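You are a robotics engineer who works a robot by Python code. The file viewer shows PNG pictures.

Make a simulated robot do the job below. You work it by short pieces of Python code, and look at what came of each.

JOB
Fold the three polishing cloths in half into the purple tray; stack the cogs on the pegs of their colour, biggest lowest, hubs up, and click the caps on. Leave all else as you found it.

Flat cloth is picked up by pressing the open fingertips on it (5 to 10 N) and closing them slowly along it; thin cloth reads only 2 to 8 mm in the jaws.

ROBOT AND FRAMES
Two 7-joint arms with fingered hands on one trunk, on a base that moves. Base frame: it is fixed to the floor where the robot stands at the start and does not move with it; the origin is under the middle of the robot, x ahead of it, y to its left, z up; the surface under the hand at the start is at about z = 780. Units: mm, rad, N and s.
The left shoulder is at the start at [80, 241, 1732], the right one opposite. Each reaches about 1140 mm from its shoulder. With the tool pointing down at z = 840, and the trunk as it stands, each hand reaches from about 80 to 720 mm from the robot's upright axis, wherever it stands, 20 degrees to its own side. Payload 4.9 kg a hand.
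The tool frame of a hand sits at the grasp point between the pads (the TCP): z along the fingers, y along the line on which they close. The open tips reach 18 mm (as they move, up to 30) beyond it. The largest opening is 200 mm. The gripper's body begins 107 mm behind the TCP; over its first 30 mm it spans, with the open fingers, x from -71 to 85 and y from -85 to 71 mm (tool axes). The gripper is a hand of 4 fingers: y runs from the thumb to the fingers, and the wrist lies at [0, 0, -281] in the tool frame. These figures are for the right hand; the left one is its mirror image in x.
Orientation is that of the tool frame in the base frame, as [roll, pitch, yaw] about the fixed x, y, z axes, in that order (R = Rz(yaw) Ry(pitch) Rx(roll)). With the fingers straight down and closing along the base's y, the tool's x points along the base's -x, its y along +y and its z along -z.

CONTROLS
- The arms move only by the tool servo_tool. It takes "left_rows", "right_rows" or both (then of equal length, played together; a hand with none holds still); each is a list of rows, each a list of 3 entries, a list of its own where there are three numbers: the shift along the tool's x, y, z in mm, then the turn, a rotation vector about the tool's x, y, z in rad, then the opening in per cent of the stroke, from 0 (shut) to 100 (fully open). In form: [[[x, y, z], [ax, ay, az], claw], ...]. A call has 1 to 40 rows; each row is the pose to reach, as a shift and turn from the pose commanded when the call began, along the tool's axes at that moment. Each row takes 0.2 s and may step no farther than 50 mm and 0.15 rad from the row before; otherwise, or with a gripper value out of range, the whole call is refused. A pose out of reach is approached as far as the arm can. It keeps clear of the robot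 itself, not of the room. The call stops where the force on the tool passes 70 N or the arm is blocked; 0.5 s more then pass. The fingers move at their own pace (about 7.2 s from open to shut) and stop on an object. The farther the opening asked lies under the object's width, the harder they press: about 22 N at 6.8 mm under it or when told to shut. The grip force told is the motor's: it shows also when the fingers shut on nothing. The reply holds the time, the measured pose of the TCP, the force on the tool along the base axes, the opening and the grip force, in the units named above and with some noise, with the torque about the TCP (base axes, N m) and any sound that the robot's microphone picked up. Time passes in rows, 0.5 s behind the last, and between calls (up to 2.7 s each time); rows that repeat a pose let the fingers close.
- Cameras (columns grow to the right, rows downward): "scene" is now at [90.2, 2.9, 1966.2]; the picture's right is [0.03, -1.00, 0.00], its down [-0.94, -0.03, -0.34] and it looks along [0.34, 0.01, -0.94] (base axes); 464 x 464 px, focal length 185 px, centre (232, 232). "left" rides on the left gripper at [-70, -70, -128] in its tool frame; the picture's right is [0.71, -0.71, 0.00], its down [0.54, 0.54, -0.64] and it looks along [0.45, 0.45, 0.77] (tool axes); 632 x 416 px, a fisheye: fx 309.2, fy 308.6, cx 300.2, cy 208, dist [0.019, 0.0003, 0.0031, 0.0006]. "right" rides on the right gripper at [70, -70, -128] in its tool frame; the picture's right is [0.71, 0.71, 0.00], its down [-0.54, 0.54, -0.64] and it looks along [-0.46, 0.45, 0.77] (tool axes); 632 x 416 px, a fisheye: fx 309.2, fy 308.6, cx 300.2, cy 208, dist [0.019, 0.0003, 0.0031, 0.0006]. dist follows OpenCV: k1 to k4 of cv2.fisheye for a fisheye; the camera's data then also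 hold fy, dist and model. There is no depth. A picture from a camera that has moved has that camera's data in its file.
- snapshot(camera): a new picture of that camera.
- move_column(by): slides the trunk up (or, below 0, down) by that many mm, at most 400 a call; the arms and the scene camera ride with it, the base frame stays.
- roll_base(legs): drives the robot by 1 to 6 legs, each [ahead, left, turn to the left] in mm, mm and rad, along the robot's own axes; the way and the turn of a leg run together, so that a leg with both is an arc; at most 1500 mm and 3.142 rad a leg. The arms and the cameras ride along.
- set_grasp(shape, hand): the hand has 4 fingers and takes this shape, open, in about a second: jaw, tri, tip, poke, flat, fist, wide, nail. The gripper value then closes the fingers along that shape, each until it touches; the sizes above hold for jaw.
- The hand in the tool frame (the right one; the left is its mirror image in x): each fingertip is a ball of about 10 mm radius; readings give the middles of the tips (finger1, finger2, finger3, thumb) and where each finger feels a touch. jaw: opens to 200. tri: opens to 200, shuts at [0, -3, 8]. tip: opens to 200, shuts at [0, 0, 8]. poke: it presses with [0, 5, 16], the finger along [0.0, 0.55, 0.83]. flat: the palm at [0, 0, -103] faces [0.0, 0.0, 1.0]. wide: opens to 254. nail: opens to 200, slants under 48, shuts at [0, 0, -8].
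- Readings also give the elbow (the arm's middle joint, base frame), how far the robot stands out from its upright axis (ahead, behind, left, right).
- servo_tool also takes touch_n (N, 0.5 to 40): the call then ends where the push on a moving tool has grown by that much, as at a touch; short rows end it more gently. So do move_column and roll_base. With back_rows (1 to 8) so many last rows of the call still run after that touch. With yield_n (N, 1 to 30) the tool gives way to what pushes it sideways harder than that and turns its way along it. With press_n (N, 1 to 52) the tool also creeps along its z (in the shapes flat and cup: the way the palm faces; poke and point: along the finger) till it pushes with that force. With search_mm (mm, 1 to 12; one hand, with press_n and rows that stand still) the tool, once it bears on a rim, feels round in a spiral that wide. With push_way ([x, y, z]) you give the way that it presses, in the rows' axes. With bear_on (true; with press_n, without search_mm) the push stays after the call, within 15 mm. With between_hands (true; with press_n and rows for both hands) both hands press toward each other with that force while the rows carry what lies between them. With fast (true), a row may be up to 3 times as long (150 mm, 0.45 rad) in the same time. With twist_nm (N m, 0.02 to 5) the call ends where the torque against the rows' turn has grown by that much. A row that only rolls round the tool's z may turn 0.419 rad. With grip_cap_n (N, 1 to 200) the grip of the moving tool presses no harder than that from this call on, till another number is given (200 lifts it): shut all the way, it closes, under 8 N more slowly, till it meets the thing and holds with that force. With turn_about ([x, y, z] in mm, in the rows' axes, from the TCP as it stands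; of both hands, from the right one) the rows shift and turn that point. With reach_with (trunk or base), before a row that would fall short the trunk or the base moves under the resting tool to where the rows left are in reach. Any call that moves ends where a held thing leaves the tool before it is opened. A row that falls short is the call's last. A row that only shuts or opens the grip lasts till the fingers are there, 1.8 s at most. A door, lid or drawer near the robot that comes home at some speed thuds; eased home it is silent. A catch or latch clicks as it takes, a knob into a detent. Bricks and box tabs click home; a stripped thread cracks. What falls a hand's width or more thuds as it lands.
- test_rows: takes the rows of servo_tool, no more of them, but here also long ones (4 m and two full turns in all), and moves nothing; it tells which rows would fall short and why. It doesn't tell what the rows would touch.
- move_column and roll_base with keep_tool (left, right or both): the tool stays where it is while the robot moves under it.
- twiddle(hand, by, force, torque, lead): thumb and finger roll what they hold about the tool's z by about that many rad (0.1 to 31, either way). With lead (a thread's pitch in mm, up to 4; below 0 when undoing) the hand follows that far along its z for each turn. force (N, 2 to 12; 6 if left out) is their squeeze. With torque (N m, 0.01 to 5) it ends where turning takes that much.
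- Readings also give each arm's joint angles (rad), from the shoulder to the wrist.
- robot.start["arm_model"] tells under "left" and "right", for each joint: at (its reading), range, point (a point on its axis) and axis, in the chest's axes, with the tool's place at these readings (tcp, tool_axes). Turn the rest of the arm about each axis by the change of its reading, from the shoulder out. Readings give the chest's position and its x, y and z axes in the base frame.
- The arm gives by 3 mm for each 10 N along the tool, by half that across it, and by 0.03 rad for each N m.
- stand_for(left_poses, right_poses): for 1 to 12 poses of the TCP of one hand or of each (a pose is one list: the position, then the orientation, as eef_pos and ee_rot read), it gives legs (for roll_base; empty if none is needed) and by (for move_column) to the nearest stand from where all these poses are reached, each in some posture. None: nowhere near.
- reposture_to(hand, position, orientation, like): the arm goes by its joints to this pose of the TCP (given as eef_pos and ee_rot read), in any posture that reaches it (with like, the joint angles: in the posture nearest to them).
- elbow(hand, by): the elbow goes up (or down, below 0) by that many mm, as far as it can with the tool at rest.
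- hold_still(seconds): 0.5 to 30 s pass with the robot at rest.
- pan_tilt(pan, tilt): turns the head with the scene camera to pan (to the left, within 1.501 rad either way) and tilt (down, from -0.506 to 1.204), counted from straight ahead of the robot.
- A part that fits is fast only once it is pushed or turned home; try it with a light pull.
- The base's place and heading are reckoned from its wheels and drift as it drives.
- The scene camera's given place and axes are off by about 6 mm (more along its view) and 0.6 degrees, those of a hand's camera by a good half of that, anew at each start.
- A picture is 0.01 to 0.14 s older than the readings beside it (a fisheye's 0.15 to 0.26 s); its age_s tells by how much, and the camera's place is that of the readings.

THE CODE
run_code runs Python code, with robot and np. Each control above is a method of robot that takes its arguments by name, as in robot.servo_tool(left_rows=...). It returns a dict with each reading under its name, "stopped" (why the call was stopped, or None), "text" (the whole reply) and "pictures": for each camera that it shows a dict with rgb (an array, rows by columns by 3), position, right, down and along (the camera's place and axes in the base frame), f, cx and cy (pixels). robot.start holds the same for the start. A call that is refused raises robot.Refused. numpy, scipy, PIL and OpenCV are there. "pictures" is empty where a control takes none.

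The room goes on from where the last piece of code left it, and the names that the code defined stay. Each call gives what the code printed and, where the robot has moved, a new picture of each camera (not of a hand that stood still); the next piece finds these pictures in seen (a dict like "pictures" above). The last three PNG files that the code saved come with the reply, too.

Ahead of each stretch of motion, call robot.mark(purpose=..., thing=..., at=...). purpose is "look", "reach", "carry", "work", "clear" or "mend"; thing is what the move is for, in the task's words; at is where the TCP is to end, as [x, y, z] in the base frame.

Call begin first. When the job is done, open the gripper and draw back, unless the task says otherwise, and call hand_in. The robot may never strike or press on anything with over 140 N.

Request:
begin()

```text
The code runs in /workdir/runs/start0.
time_s: 0.0
left_eef_pos: [367.1, 335.5, 961.8]
left_ee_rot: [3.142, 0.0, 3.142]
left_ft_force: [0.0, 0.0, 0.0]
left_ft_torque: [0.0, 0.0, 0.0]
left_opening: 199.9
left_gripper_force: 0.1
left_shape: jaw
left_fingertips: [[-110.2, -0.3, 8.6], [0.6, 109.7, 7.9], [110.1, -0.4, 8.4], [-0.4, -110.7, 8.5]]
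left_joint angles: [0.304, -0.344, 0.009, 1.885, 0.003, -1.541, 1.257]
left_elbow: [-27.0, 208.0, 1297.0]
right_eef_pos: [495.6, -28.0, 1015.4]
right_ee_rot: [-3.142, -0.002, -3.138]
right_ft_force: [0.0, 0.0, 0.0]
right_ft_torque: [0.0, 0.0, 0.0]
right_opening: 199.9
right_gripper_force: 0.0
right_shape: jaw
right_fingertips: [[109.2, -0.6, 8.0], [-1.0, 108.5, 8.3], [-109.5, 0.0, 9.0], [0.3, -110.2, 7.8]]
right_joint angles: [-0.4, 0.019, -0.075, 1.679, 0.002, -1.698, -1.098]
right_elbow: [125.0, -219.0, 1285.0]
trunk travel left (down, up): [-749.0, 91.0]
robot x, y, heading: [-0.9, -0.9, -0.003]
stands out: [620.0, 300.0, 460.0, 340.0]
chest position: [3.3, 1.1, 1731.5]
chest axes: [[1.0, 0.0, -0.0019], [0.0, 1.0, -0.0006], [0.0019, 0.0006, 1.0]]
head pan, tilt: [0.031, 1.22]
at 0 s; pictures: scene, right, left
```

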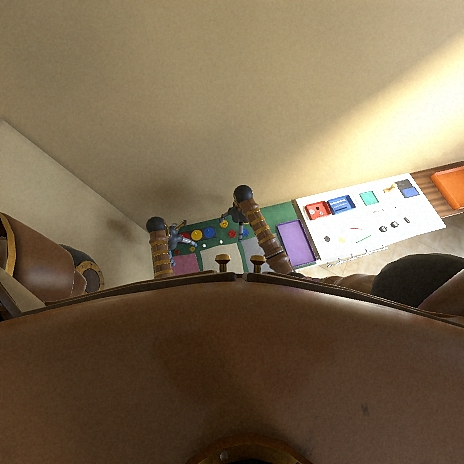

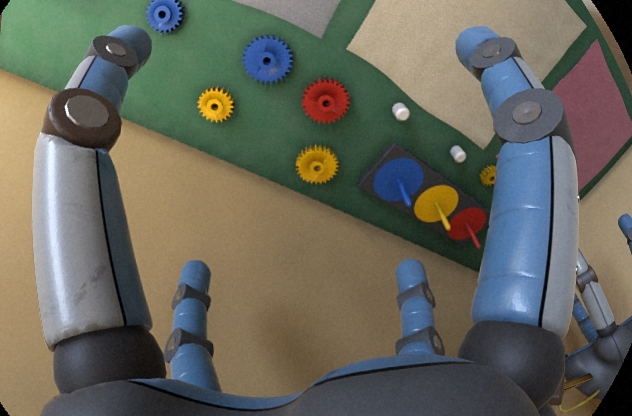

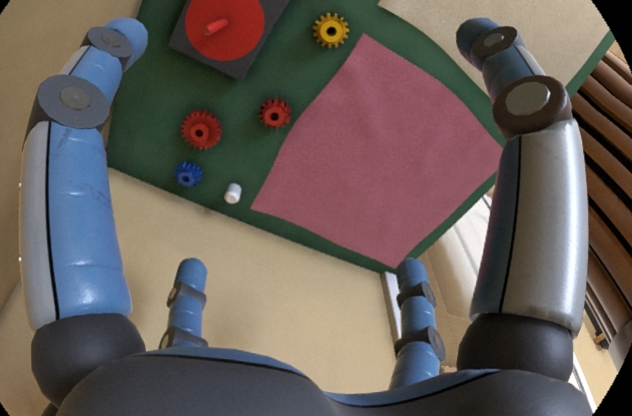

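```python
import numpy as np, cv2, json
from PIL import Image
S=robot.start
print(S.keys())
for k,v in S.items():
    if k not in('pictures','text'): print(k, v)
for c,p in S['pictures'].items():
    print(c,{k:(v if k!='rgb' else v.shape) for k,v in p.items()})
def save(p,name,crop=None,s=2):
    a=p['rgb'] if isinstance(p,dict) else p
    if crop: a=a[crop[1]:crop[3],crop[0]:crop[2]]
    a=cv2.resize(a,None,fx=s,fy=s,interpolation=cv2.INTER_CUBIC)
    Image.fromarray(a).save(name)
save(S['pictures']['scene'],'sc.png',(140,160,464,300),5)
save(S['pictures']['right'],'r.png',None,2.5)
save(S['pictures']['left'],'l.png',None,2.5)
```

```text
dict_keys(['stopped', 'text', 'time_s', 'left_eef_pos', 'left_ee_rot', 'left_ft_force', 'left_ft_torque', 'left_opening', 'left_gripper_force', 'left_shape', 'left_fingertips', 'left_joint angles', 'left_elbow', 'right_eef_pos', 'right_ee_rot', 'right_ft_force', 'right_ft_torque', 'right_opening', 'right_gripper_force', 'right_shape', 'right_fingertips', 'right_joint angles', 'right_elbow', 'trunk travel left (down, up)', 'robot x, y, heading', 'stands out', 'chest position', 'chest axes', 'head pan, tilt', 'pictures', 'arm_model'])
stopped None
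time_s 0.0
left_eef_pos [367.1, 335.5, 961.8]
left_ee_rot [3.142, 0.0, 3.142]
left_ft_force [0.0, 0.0, 0.0]
left_ft_torque [0.0, 0.0, 0.0]
left_opening 199.9
left_gripper_force 0.1
left_shape jaw
left_fingertips [[-110.2, -0.3, 8.6], [0.6, 109.7, 7.9], [110.1, -0.4, 8.4], [-0.4, -110.7, 8.5]]
left_joint angles [0.304, -0.344, 0.009, 1.885, 0.003, -1.541, 1.257]
left_elbow [-27.0, 208.0, 1297.0]
right_eef_pos [495.6, -28.0, 1015.4]
right_ee_rot [-3.142, -0.002, -3.138]
right_ft_force [0.0, 0.0, 0.0]
right_ft_torque [0.0, 0.0, 0.0]
right_opening 199.9
right_gripper_force 0.0
right_shape jaw
right_fingertips [[109.2, -0.6, 8.0], [-1.0, 108.5, 8.3], [-109.5, 0.0, 9.0], [0.3, -110.2, 7.8]]
right_joint angles [-0.4, 0.019, -0.075, 1.679, 0.002, -1.698, -1.098]
right_elbow [125.0, -219.0, 1285.0]
trunk travel left (down, up) [-749.0, 91.0]
robot x, y, heading [-0.9, -0.9, -0.003]
stands out [620.0, 300.0, 460.0, 340.0]
chest position [3.3, 1.1, 1731.5]
chest axes [[1.0, 0.0, -0.0019], [0.0, 1.0, -0.0006], [0.0019, 0.0006, 1.0]]
head pan, tilt [0.031, 1.22]
arm_model {'left': {'at': [0.30421, -0.34331, 0.0096, 1.88565, 0.00332, -1.54113, 1.25681], 'range': [[-1.8675, 1.8675], [-1.15192, 2.16421], [-2.56563, 2.56563], [0.03491, 2.56563], [-2.86234, 2.86234], [-2.00713, 2.00713], [-3.00197, 3.00197]], 'point': [[76.4, 239.8, 110.7], [76.7, 239.9, 0.4], [33.8, 226.4, -126.0], [-29.0, 207.1, -434.8], [95.5, 247.6, -479.7], [362.5, 334.1, -487.1], [362.7, 334.2, -557.1]], 'axis': [[-0.0019, -0.0006, 1.0], [0.2996, -0.9541, 0.0], [0.3193, 0.1002, 0.9423], [0.3082, -0.9513, -0.0032], [-0.951, -0.3081, 0.0263], [0.3082, -0.9513, 0.0001], [-0.0032, -0.0009, 1.0]], 'slides': [False, False, False, False, False, False, False], 'tcp': [363.3, 334.4, -767.8], 'tool_axes': [[-1.0, 0.0007, -0.0032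], [0.0007, 1.0, 0.001], [0.0032, 0.0009, -1.0]]}, 'right': {'at': [-0.40003, 0.01972, -0.07575, 1.67953, 0.00105, -1.6989, -1.09746], 'range': [[-1.8675, 1.8675], [-1.15192, 2.16421], [-2.56563, 2.56563], [0.03491, 2.56563], [-2.86234, 2.86234], [-2.00713, 2.00713], [-3.00197, 3.00197]], 'point': [[76.4, -242.1, 110.5], [76.7, -242.0, 0.1], [79.4, -240.9, -134.0], [122.4, -219.3, -446.1], [243.7, -156.9, -469.9], [491.0, -29.3, -433.4], [491.2, -29.3, -503.4]], 'axis': [[0.0019, 0.0006, -1.0], [0.3895, -0.921, 0.0002], [0.0201, 0.0083, -0.9998], [0.4581, -0.8889, 0.0018], [0.8812, 0.4544, 0.1301], [0.4582, -0.8888, 0.0007], [0.0024, 0.0004, -1.0]], 'slides': [False, False, False, False, False, False, False], 'tcp': [491.7, -29.2, -714.1], 'tool_axes': [[-1.0, -0.0026, -0.0024], [-0.0026, 1.0, 0.0004], [0.0024, 0.0004, -1.0]]}}
scene {'position': array([  90.2,    2.9, 1966.2]), 'right': array([ 3.080e-02, -9.995e-01,  5.000e-04]), 'down': array([-0.9391, -0.0291, -0.3425]), 'along': array([ 0.3423,  0.01  , -0.9395]), 'f': 184.8, 'cx': 232.0, 'cy': 232.0, 'age_s': 0.027, 'rgb': (464, 464, 3)}
right {'position': array([ 425.6,  -98.5, 1143.6]), 'right': array([-7.086e-01,  7.056e-01,  4.000e-04]), 'down': array([0.542 , 0.5439, 0.6406]), 'along': array([ 0.4518,  0.4541, -0.7678]), 'f': 309.2, 'cx': 300.2, 'cy': 208.0, 'fy': 308.6, 'dist': array([0.019 , 0.0003, 0.0031, 0.0006]), 'model': 'fisheye', 'age_s': 0.177, 'rgb': (416, 632, 3)}
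left {'position': array([ 437. ,  265.8, 1089.9]), 'right': array([-0.7079, -0.7063,  0.0022]), 'down': array([-0.5398,  0.543 ,  0.6432]), 'along': array([-0.4555,  0.4541, -0.7657]), 'f': 309.2, 'cx': 300.2, 'cy': 208.0, 'fy': 308.6, 'dist': array([0.019 , 0.0003, 0.0031, 0.0006]), 'model': 'fisheye', 'age_s': 0.182, 'rgb': (416, 632, 3)}
at 0 s; pictures: sc.png, r.png, l.png
```

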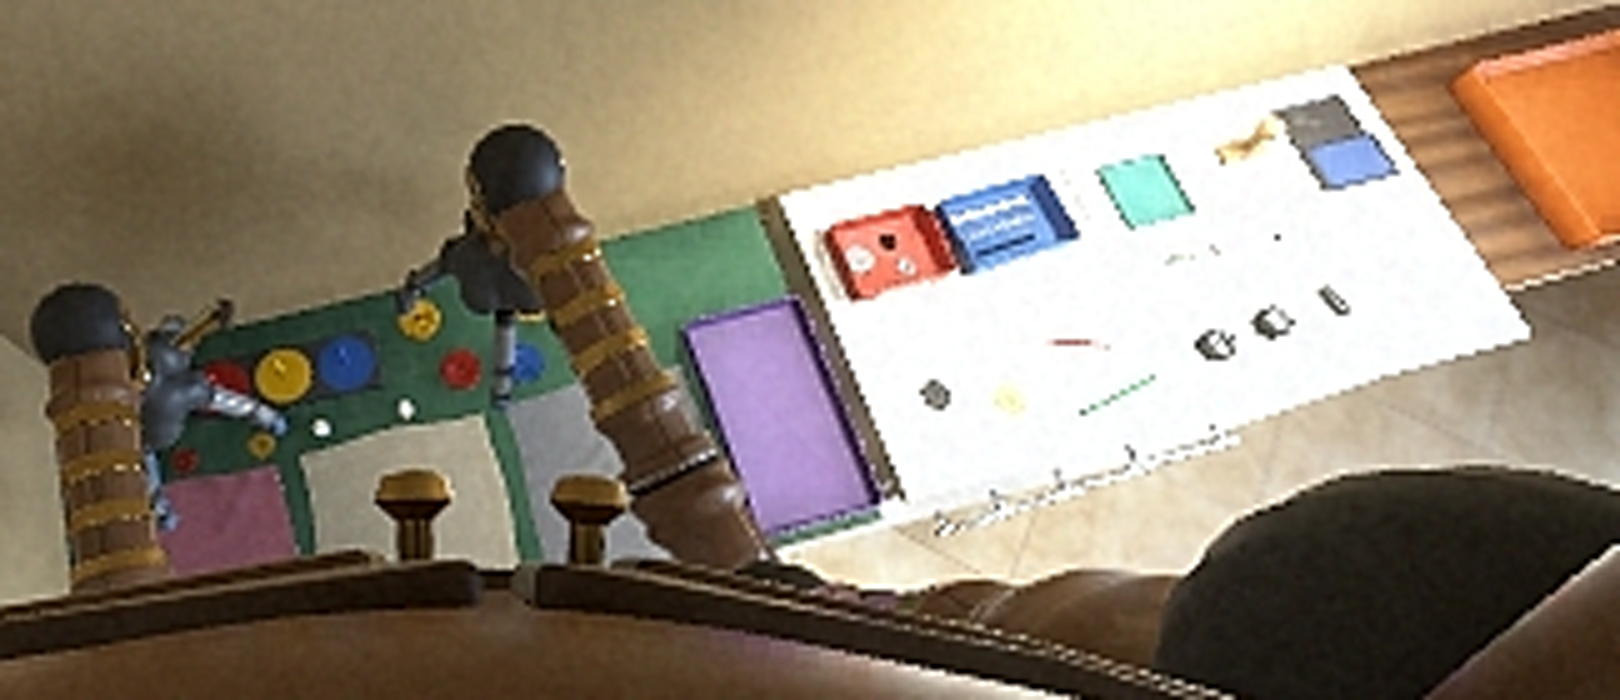

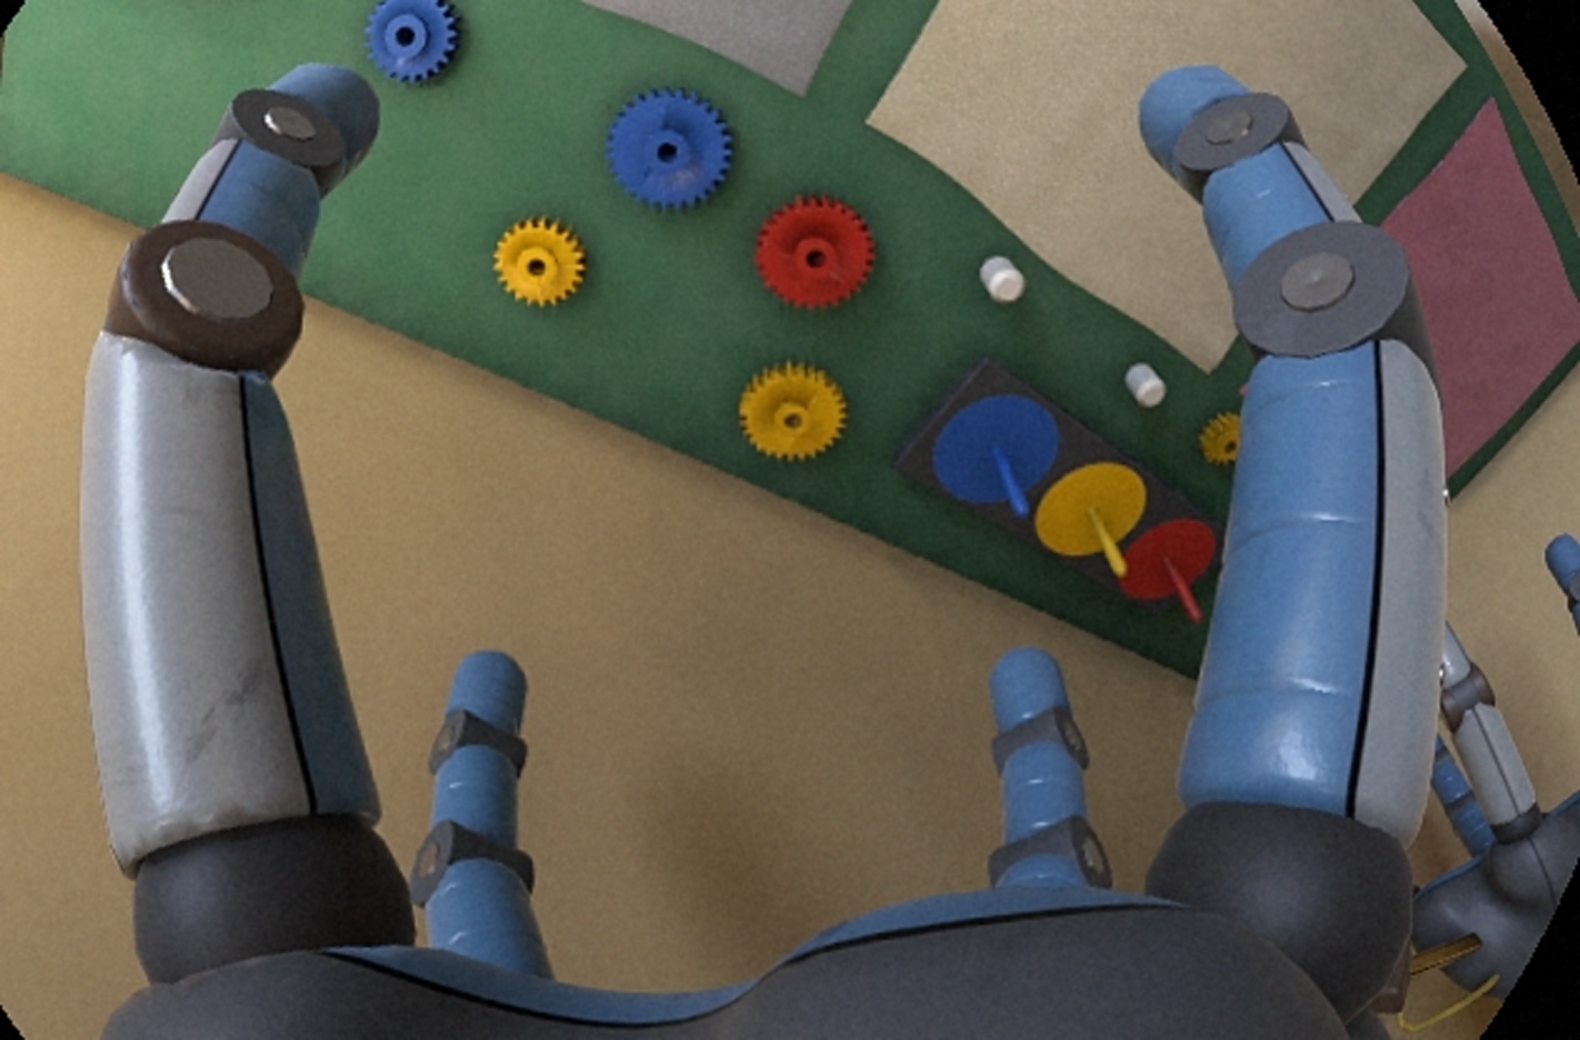

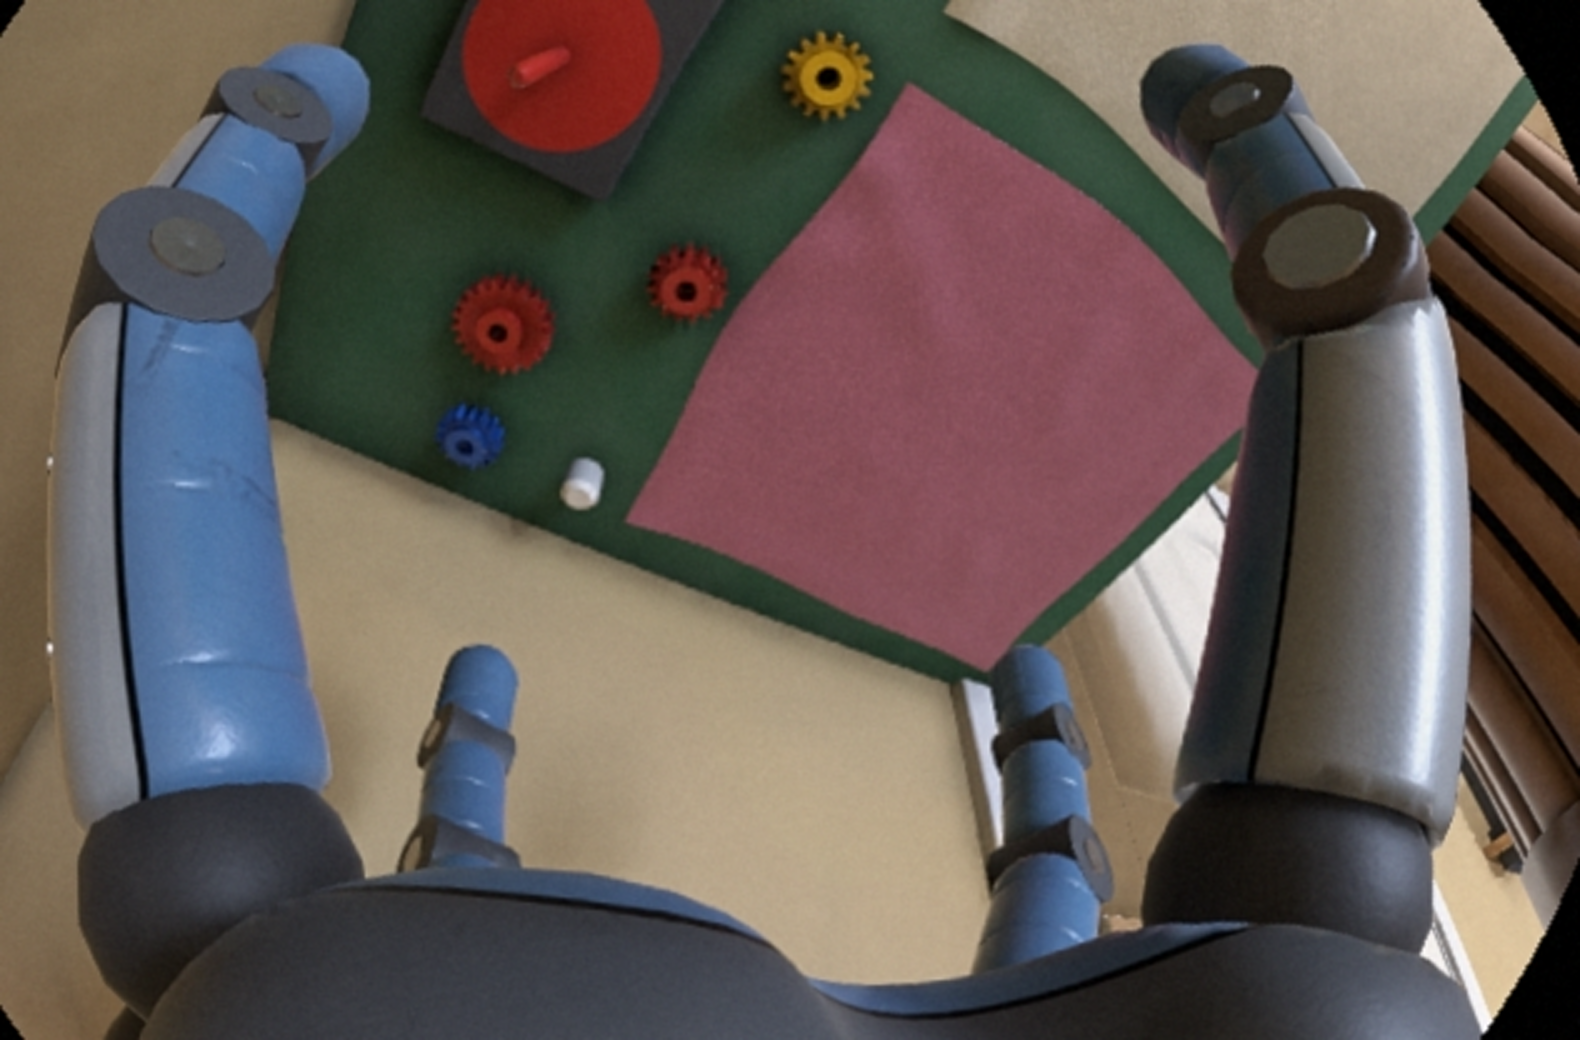

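```python
from scipy.spatial.transform import Rotation as Rot
def proj(p,P):
    P=np.asarray(P,float); d=P-np.array(p['position'])
    x=d@np.array(p['right']); y=d@np.array(p['down']); z=d@np.array(p['along'])
    if p.get('model')=='fisheye':
        r=np.hypot(x,y); th=np.arctan2(r,z); k=p['dist']
        td=th*(1+k[0]*th**2+k[1]*th**4+k[2]*th**6+k[3]*th**8)
        s=td/np.maximum(r,1e-9)
        return np.stack([p['cx']+p['f']*x*s,p['cy']+p['fy']*y*s],-1)
    z=np.where(z>1e-3,z,1e-3)
    return np.stack([p['cx']+p['f']*x/z,p['cy']+p['f']*y/z],-1)
def ray(p,u,v):
    if p.get('model')=='fisheye':
        a=(u-p['cx'])/p['f']; b=(v-p['cy'])/p['fy']; td=np.hypot(a,b); k=p['dist']; th=td
        for i in range(20):
            th=td/(1+k[0]*th**2+k[1]*th**4+k[2]*th**6+k[3]*th**8)
        s=np.sin(th)/max(td,1e-9); d=a*s*np.array(p['right'])+b*s*np.array(p['down'])+np.cos(th)*np.array(p['along'])
    else:
        d=(u-p['cx'])/p['f']*np.array(p['right'])+(v-p['cy'])/p['f']*np.array(p['down'])+np.array(p['along'])
    return d/np.linalg.norm(d)
def hit(p,u,v,z):
    d=ray(p,u,v); o=np.array(p['position']); return o+d*(z-o[2])/d[2]
def tri(obs):
    A=np.zeros((3,3)); b=np.zeros(3)
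    for p,u,v in obs:
        d=ray(p,u,v); M=np.eye(3)-np.outer(d,d); A+=M; b+=M@np.array(p['position'])
    X=np.linalg.solve(A,b)
    return X,[float(np.linalg.norm((np.eye(3)-np.outer(ray(p,u,v),ray(p,u,v)))@(X-np.array(p['position'])))) for p,u,v in obs]
def ortho(p,z,x0,x1,y0,y1,s=1.5,name=None,grid=50):
    # up=+x, left=+y
    xs=x1-np.arange(int((x1-x0)*s))/s; ys=y1-np.arange(int((y1-y0)*s))/s
    X,Y=np.meshgrid(xs,ys,indexing='ij')
    uv=proj(p,np.stack([X,Y,np.full_like(X,z)],-1)).astype(np.float32)
    im=cv2.remap(p['rgb'],uv[...,0],uv[...,1],cv2.INTER_CUBIC)
    if grid:
        im=im.copy(); ov=im.copy()
        for x in np.arange(np.ceil(x0/grid)*grid,x1,grid):
            r=int(round((x1-x)*s)); cv2.line(ov,(0,r),(im.shape[1],r),(255,255,255),1)
        for y in np.arange(np.ceil(y0/grid)*grid,y1,grid):
            c=int(round((y1-y)*s)); cv2.line(ov,(c,0),(c,im.shape[0]),(255,255,255),1)
        im=cv2.addWeighted(ov,0.25,im,0.75,0)
        for x in np.arange(np.ceil(x0/grid)*grid,x1,grid):
            r=int(round((x1-x)*s)); cv2.putText(im,str(int(x)),(2,r-2),0,0.45,(255,255,0),1)
        for y in np.arange(np.ceil(y0/grid)*grid,y1,grid):
            c=int(round((y1-y)*s)); cv2.putText(im,str(int(y)),(c+2,12),0,0.45,(255,255,0),1)
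    if name: Image.fromarray(im).save(name)
    return im
P0=S['pictures']
for c in P0: ortho(P0[c],780,50,750,-600,550,1.4,'o_%s.png'%c)
```

```text
at 0 s; pictures: o_scene.png, o_right.png, o_left.png
```

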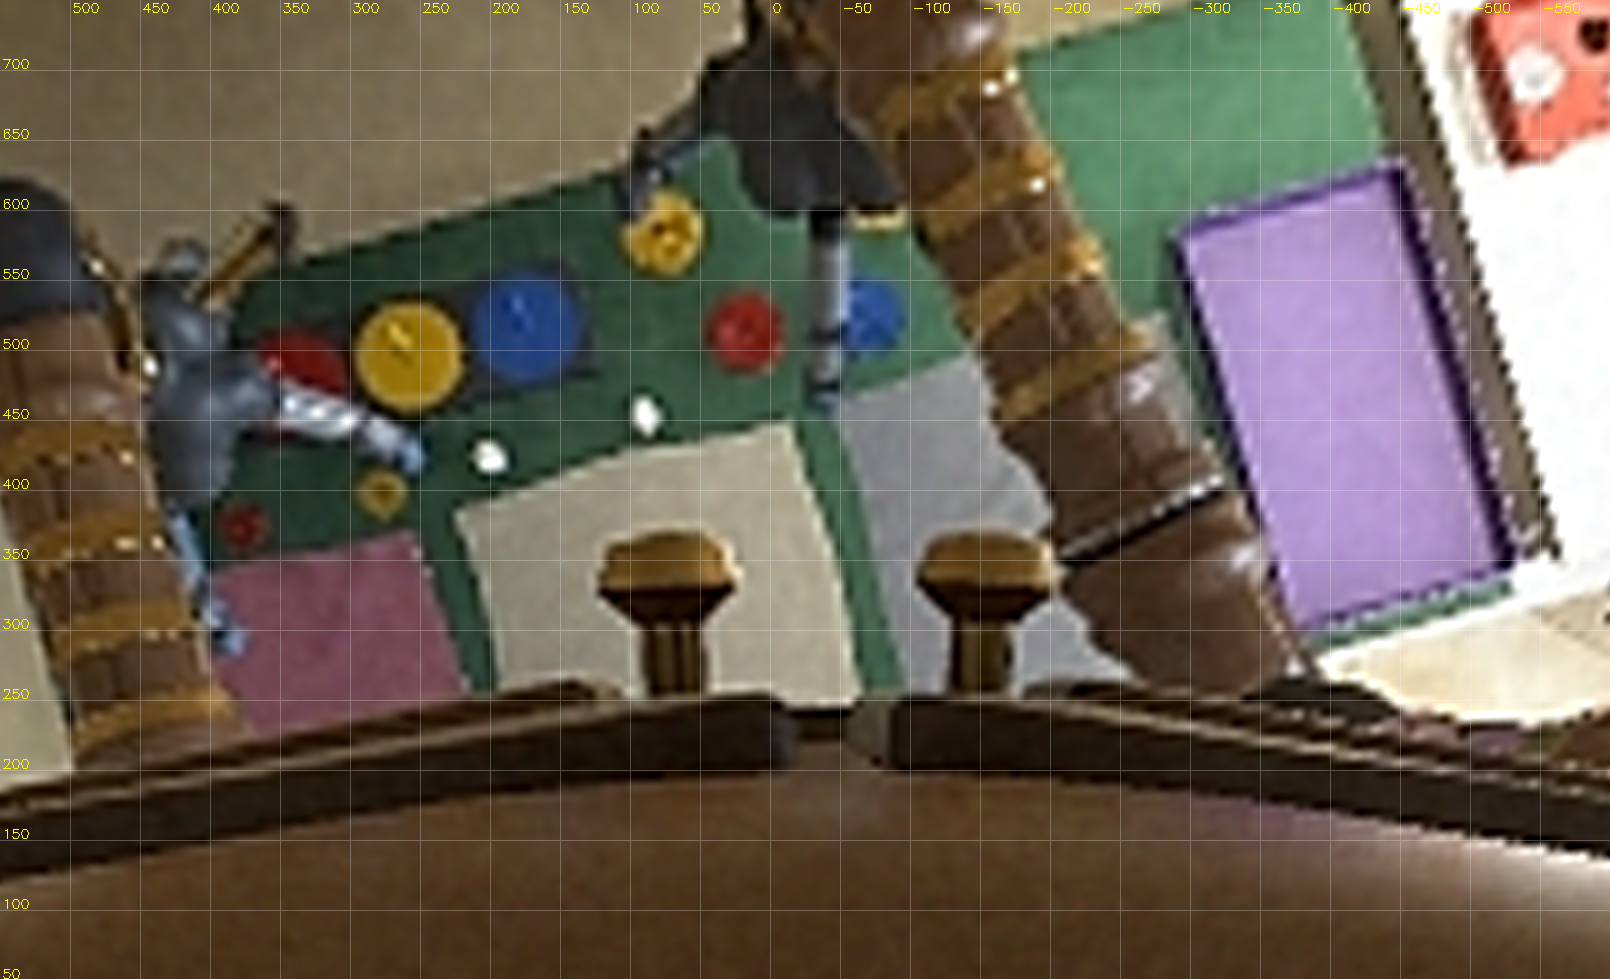

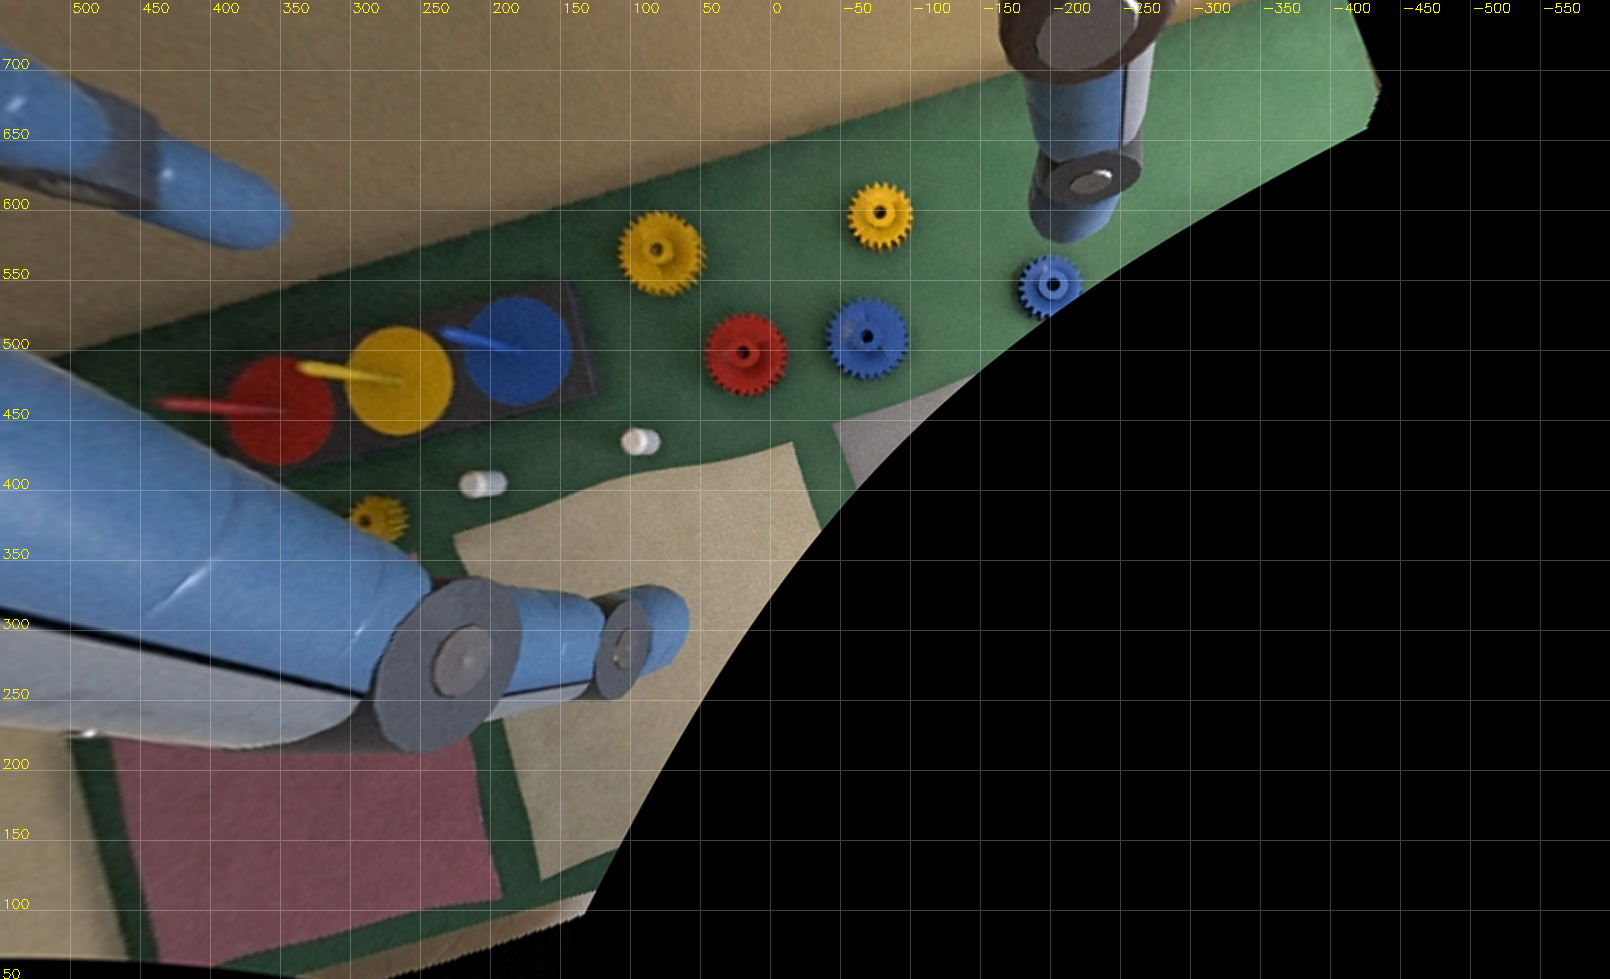

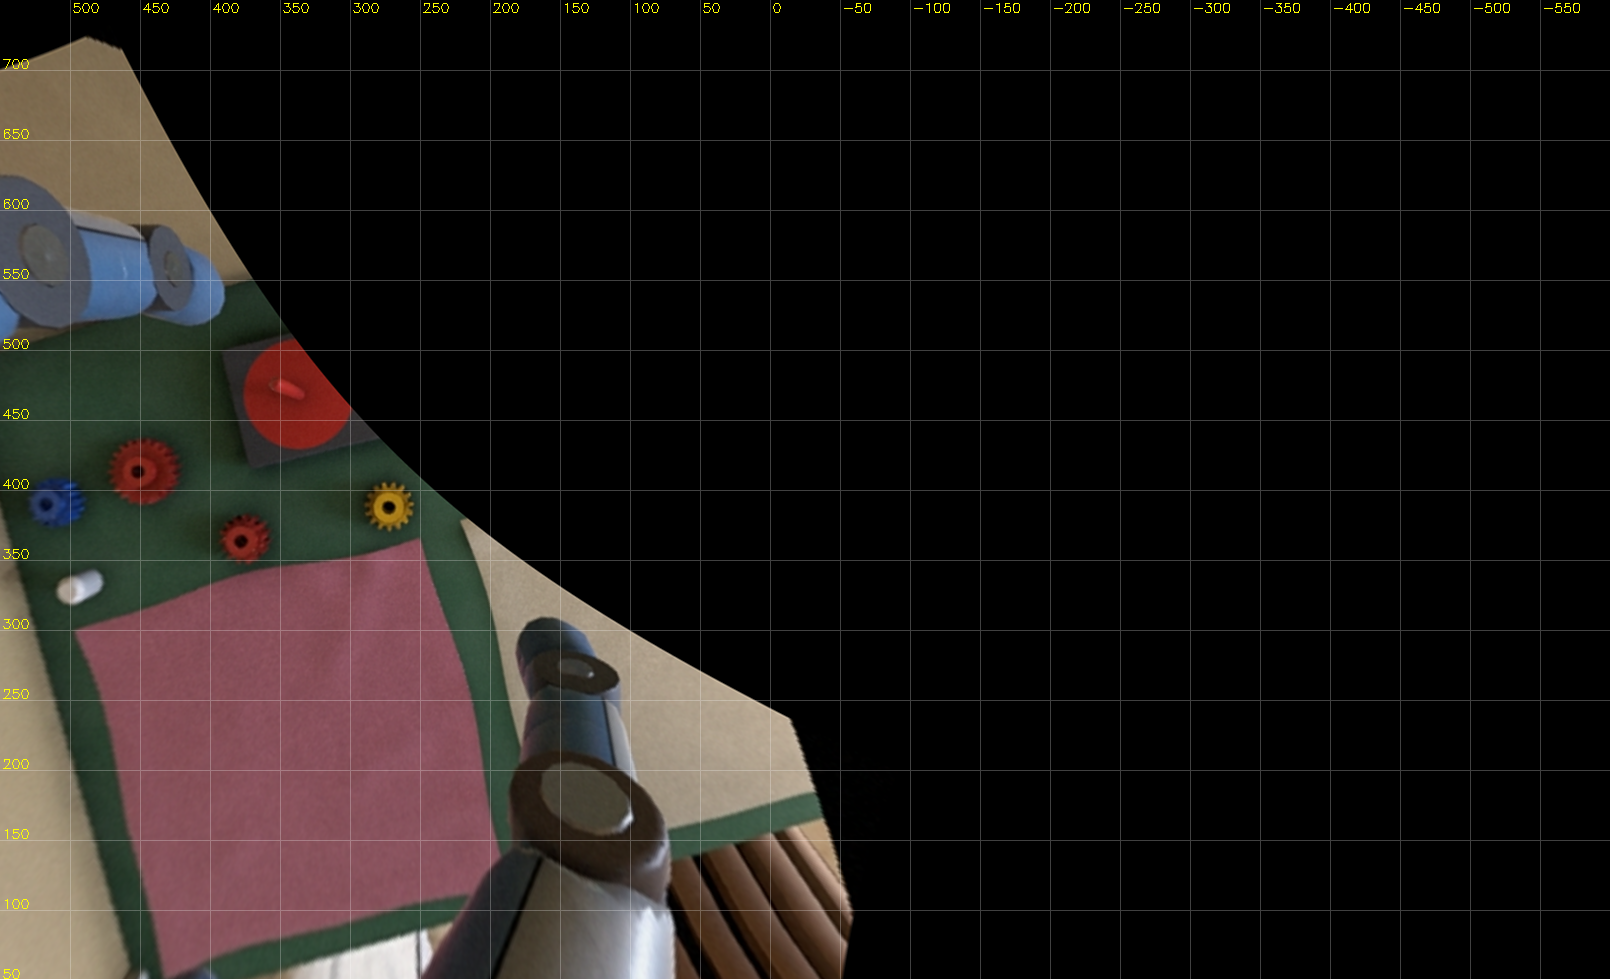

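```python
def multi(cam,n=6):
    ps=[robot.snapshot(camera=cam)['pictures'][cam] for i in range(n)]
    q=dict(ps[-1]); q['rgb']=np.mean([p['rgb'].astype(float) for p in ps],0).round().astype(np.uint8); return q
A0={c:multi(c,5) for c in ['scene','left','right']}
def gam(a,g=0.6): return (255*(a/255.)**g).astype(np.uint8)
save(gam(A0['scene']['rgb'],0.8),'sc.png',(0,90,260,330),6)
save(gam(A0['left']['rgb'],0.8),'l.png',(0,0,220,416),4)
save(gam(A0['left']['rgb'],0.9),'l2.png',(340,120,632,416),4)
for c in A0: print(c,A0[c]['position'],A0[c]['along'])
```

```text
scene [  90.2    2.9 1966.2] [ 0.3423  0.01   -0.9395]
left [ 437.   265.8 1089.9] [-0.4555  0.4541 -0.7657]
right [ 425.6  -98.5 1143.6] [ 0.4518  0.4541 -0.7678]
at 0 s; pictures: sc.png, l.png, l2.png
```

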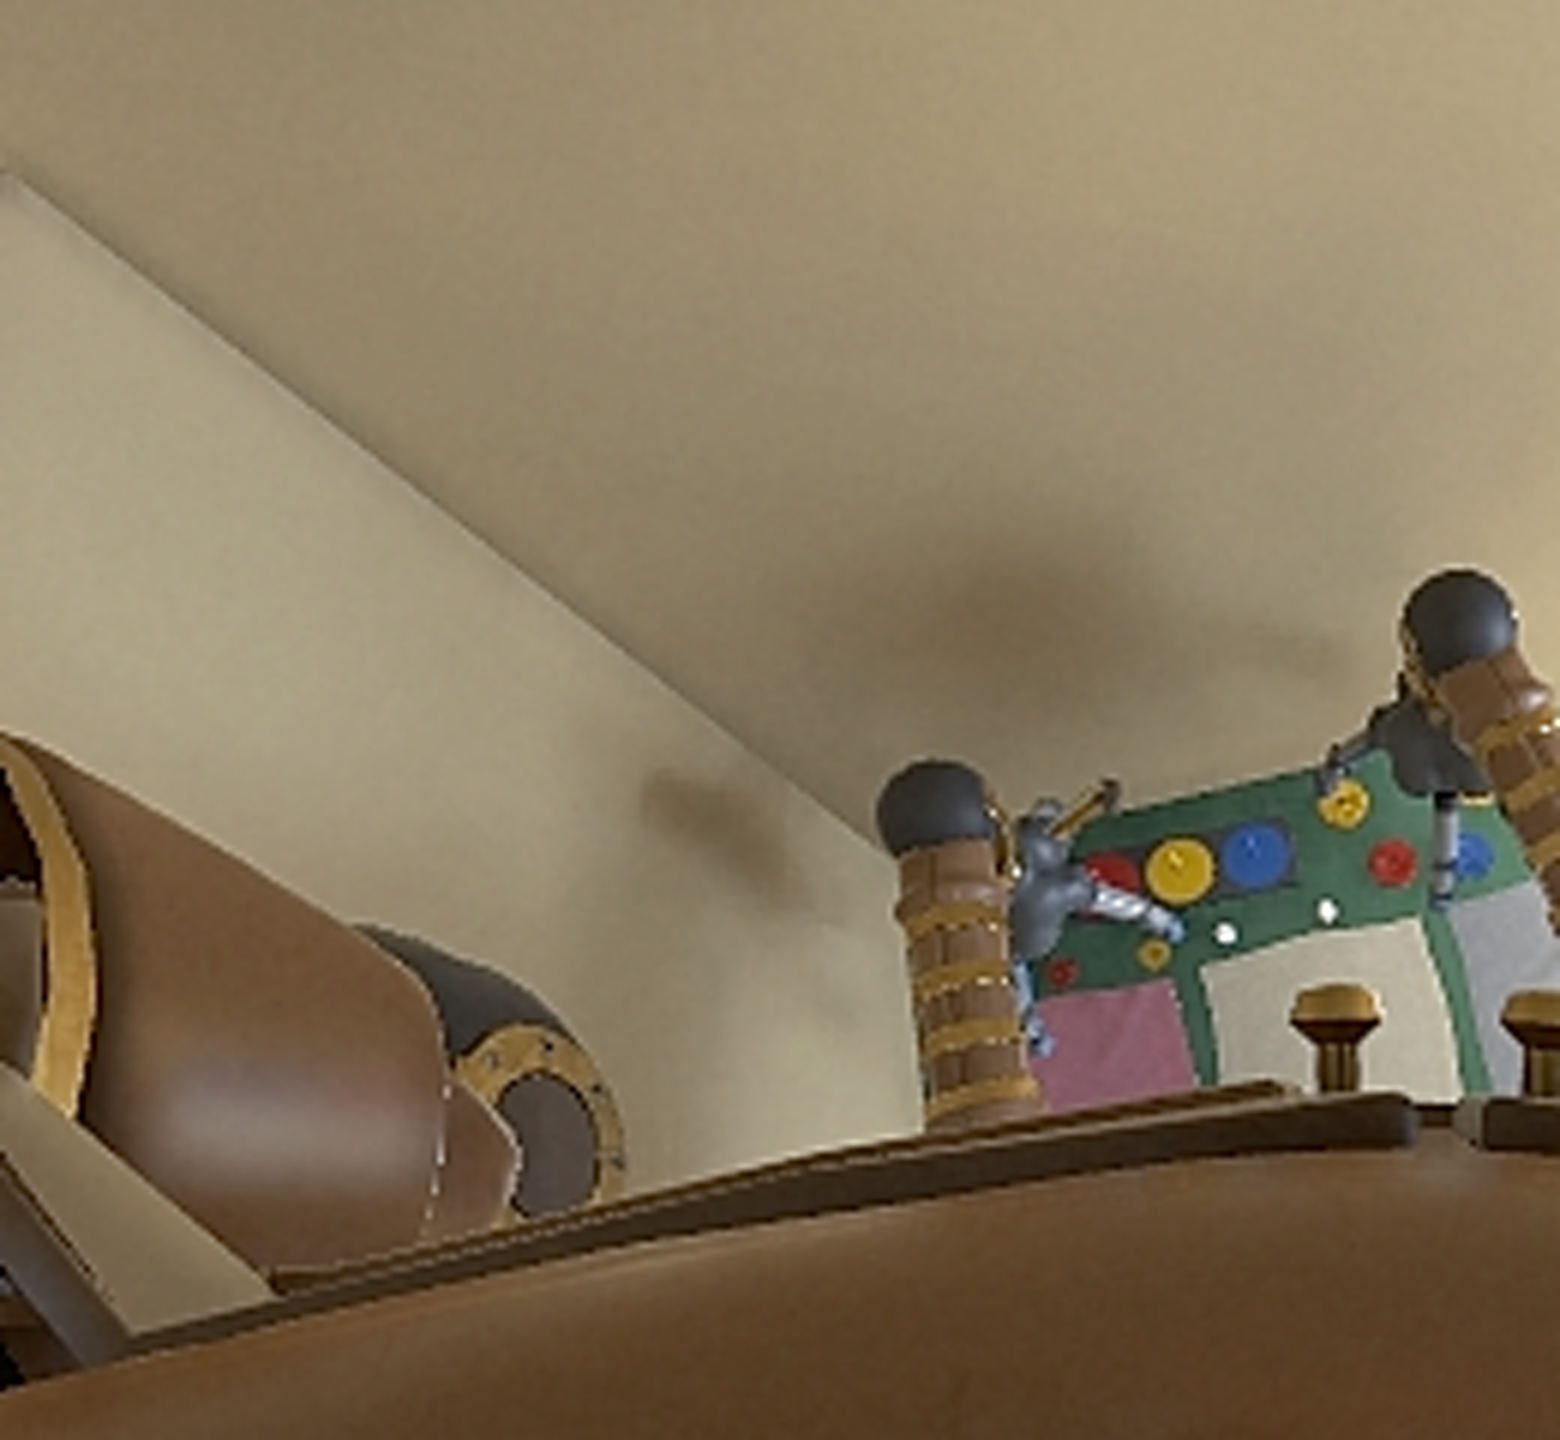

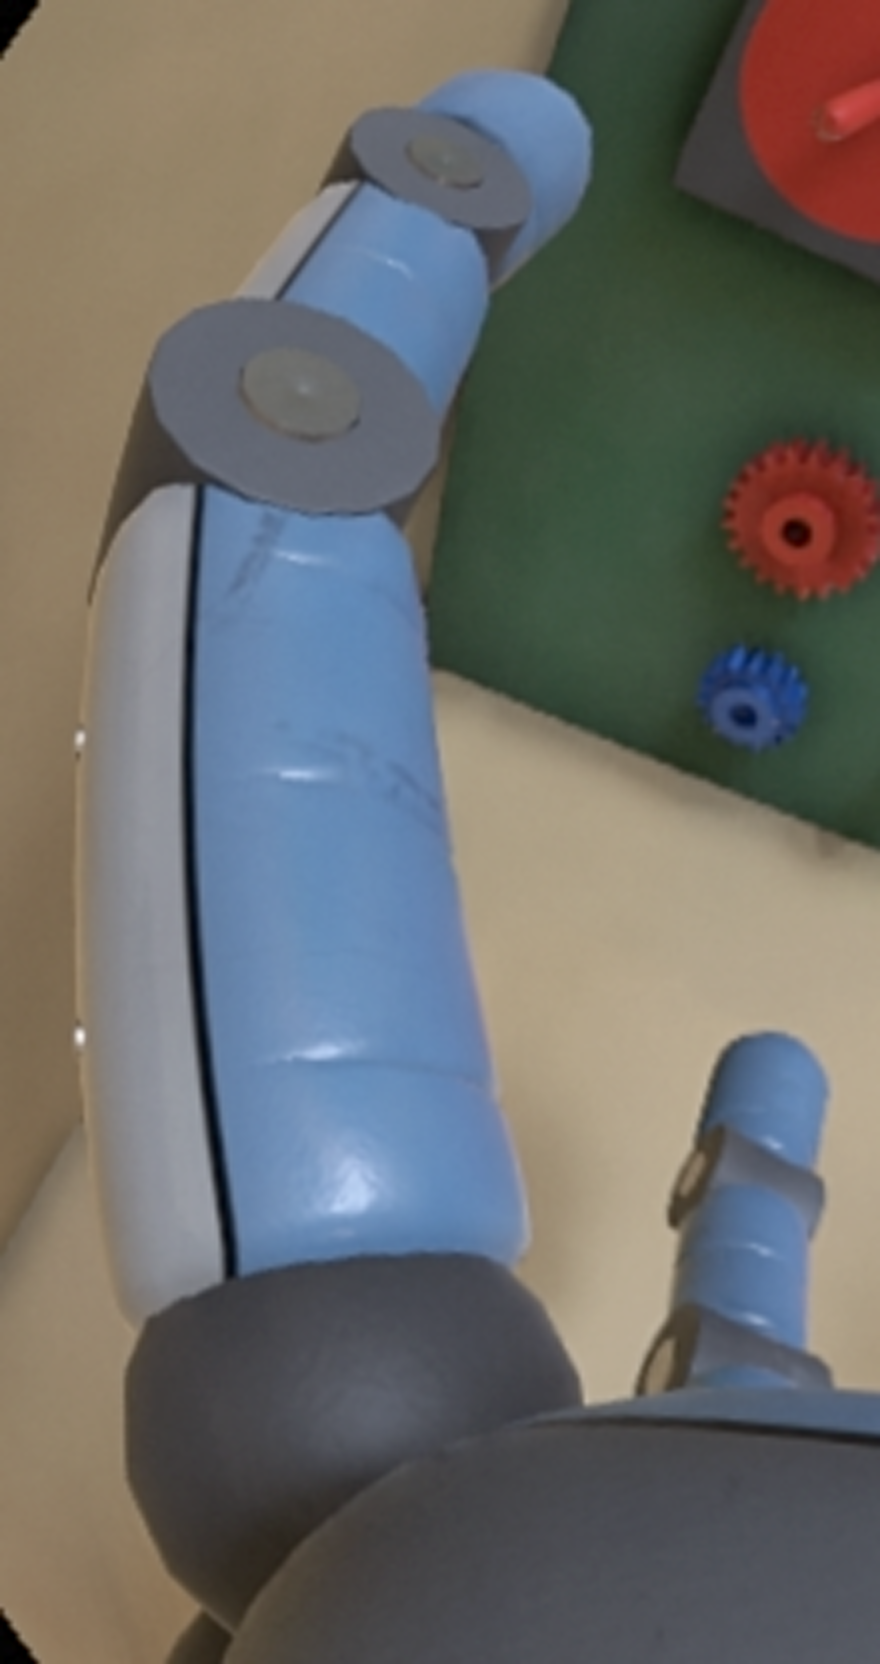

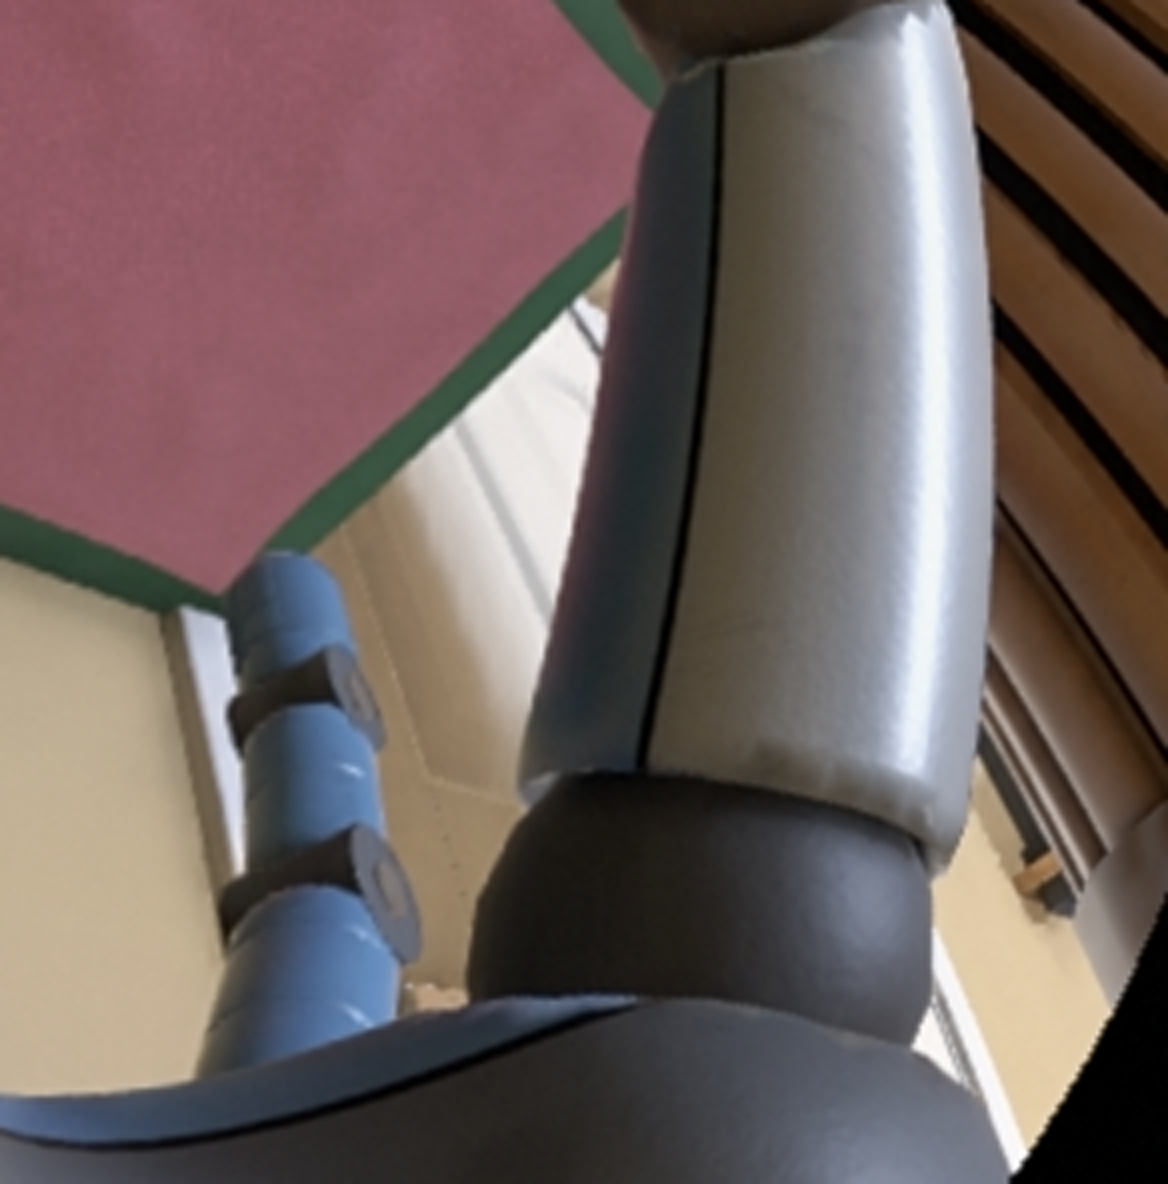

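```python
sc,L0,R0=A0['scene'],A0['left'],A0['right']
def az(p,u,v):
    d=ray(p,u,v); return np.array(p['position'])[:2], d[:2]/np.linalg.norm(d[:2])
for uv in [(20/6-.4,90+180/6-.4),(875/6-.4,90+848/6-.4)]:
    print(az(sc,*uv))
for uv in [(0,312.2),(19.6,281)]:
    print(az(L0,*uv))
def isect(a,b):
    t=np.linalg.solve(np.stack([a[1],-b[1]],1),b[0]-a[0]); return a[0]+t[0]*a[1]
for u1 in [(20/6-.4,90+180/6-.4),(875/6-.4,90+848/6-.4)]:
  for u2 in [(0,312.2),(19.6,281)]:
    print(isect(az(sc,*u1),az(L0,*u2)))
print('table corner',hit(L0,430/4,668/4,780), 'left edge',hit(L0,600/2.5,560/2.5,780),hit(L0,950/2.5,682/2.5,780))
print('far edge',hit(L0,352/2.5,0,780),hit(R0,0,173/2.5,780),hit(R0,1195/2.5,678/2.5,780),hit(R0,600/2.5,422/2.5,780))
# common points: red peg base, pink corner, beige corner, yellow small
print(tri([(L0,910/2.5-.3,84/2.5-.3),(R0,1243/2.5,388/2.5)]))
print(tri([(L0,945/2.5-.3,12/2.5-.3),(R0,1211/2.5-.3,373/2.5-.3)]))
print(tri([(L0,988/2.5-.3,672/2.5-.3),(R0,1445/2.5,497/2.5)]))
print('red peg top',tri([(L0,522/2.5-.3,75/2.5-.3),(R0,1196/2.5-.3,615/2.5-.3)]))
print('red peg base',tri([(L0,561/2.5-.3,57/2.5-.3),(R0,1170/2.5-.3,560/2.5-.3)]))
```

```text
(array([90.2,  2.9]), array([0.56851481, 0.82267303]))
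(array([90.2,  2.9]), array([0.57165949, 0.82049097]))
(array([437. , 265.8]), array([0.17513397, 0.98454461]))
(array([437. , 265.8]), array([0.17121089, 0.98523441]))
[494.23630235 587.5633458 ]
[492.4711257 585.0090355]
[493.09965306 581.17348372]
[491.37424839 578.69704632]
table corner [485.0304281  579.88712833 780.        ] left edge [291.3331561  528.96606536 780.        ] [ 59.12373286 455.83735946 780.        ]
far edge [552.2165323  370.80652789 780.        ] [ 769.57983271 -404.79905449  780.        ] [493.30627485 513.54613084 780.        ] [648.76716606   5.81709434 780.        ]
(array([358.90191794, 250.81742389, 782.06615912]), [6.207719083047875, 6.207719083047797])
(array([372.85389221, 221.90685786, 785.36359436]), [5.794224429140367, 5.794224429140217])
(array([266.34153009, 335.19151491, 911.92845938]), [34.50413575181716, 34.50413575181738])
red peg top (array([461.16430613, 333.30225233, 846.61624532]), [5.885565659319192, 5.885565659319084])
red peg base (array([459.79430838, 332.64407814, 796.52883172]), [6.490083909312039, 6.490083909312025])
at 0 s; pictures: none, as the robot has not moved
```

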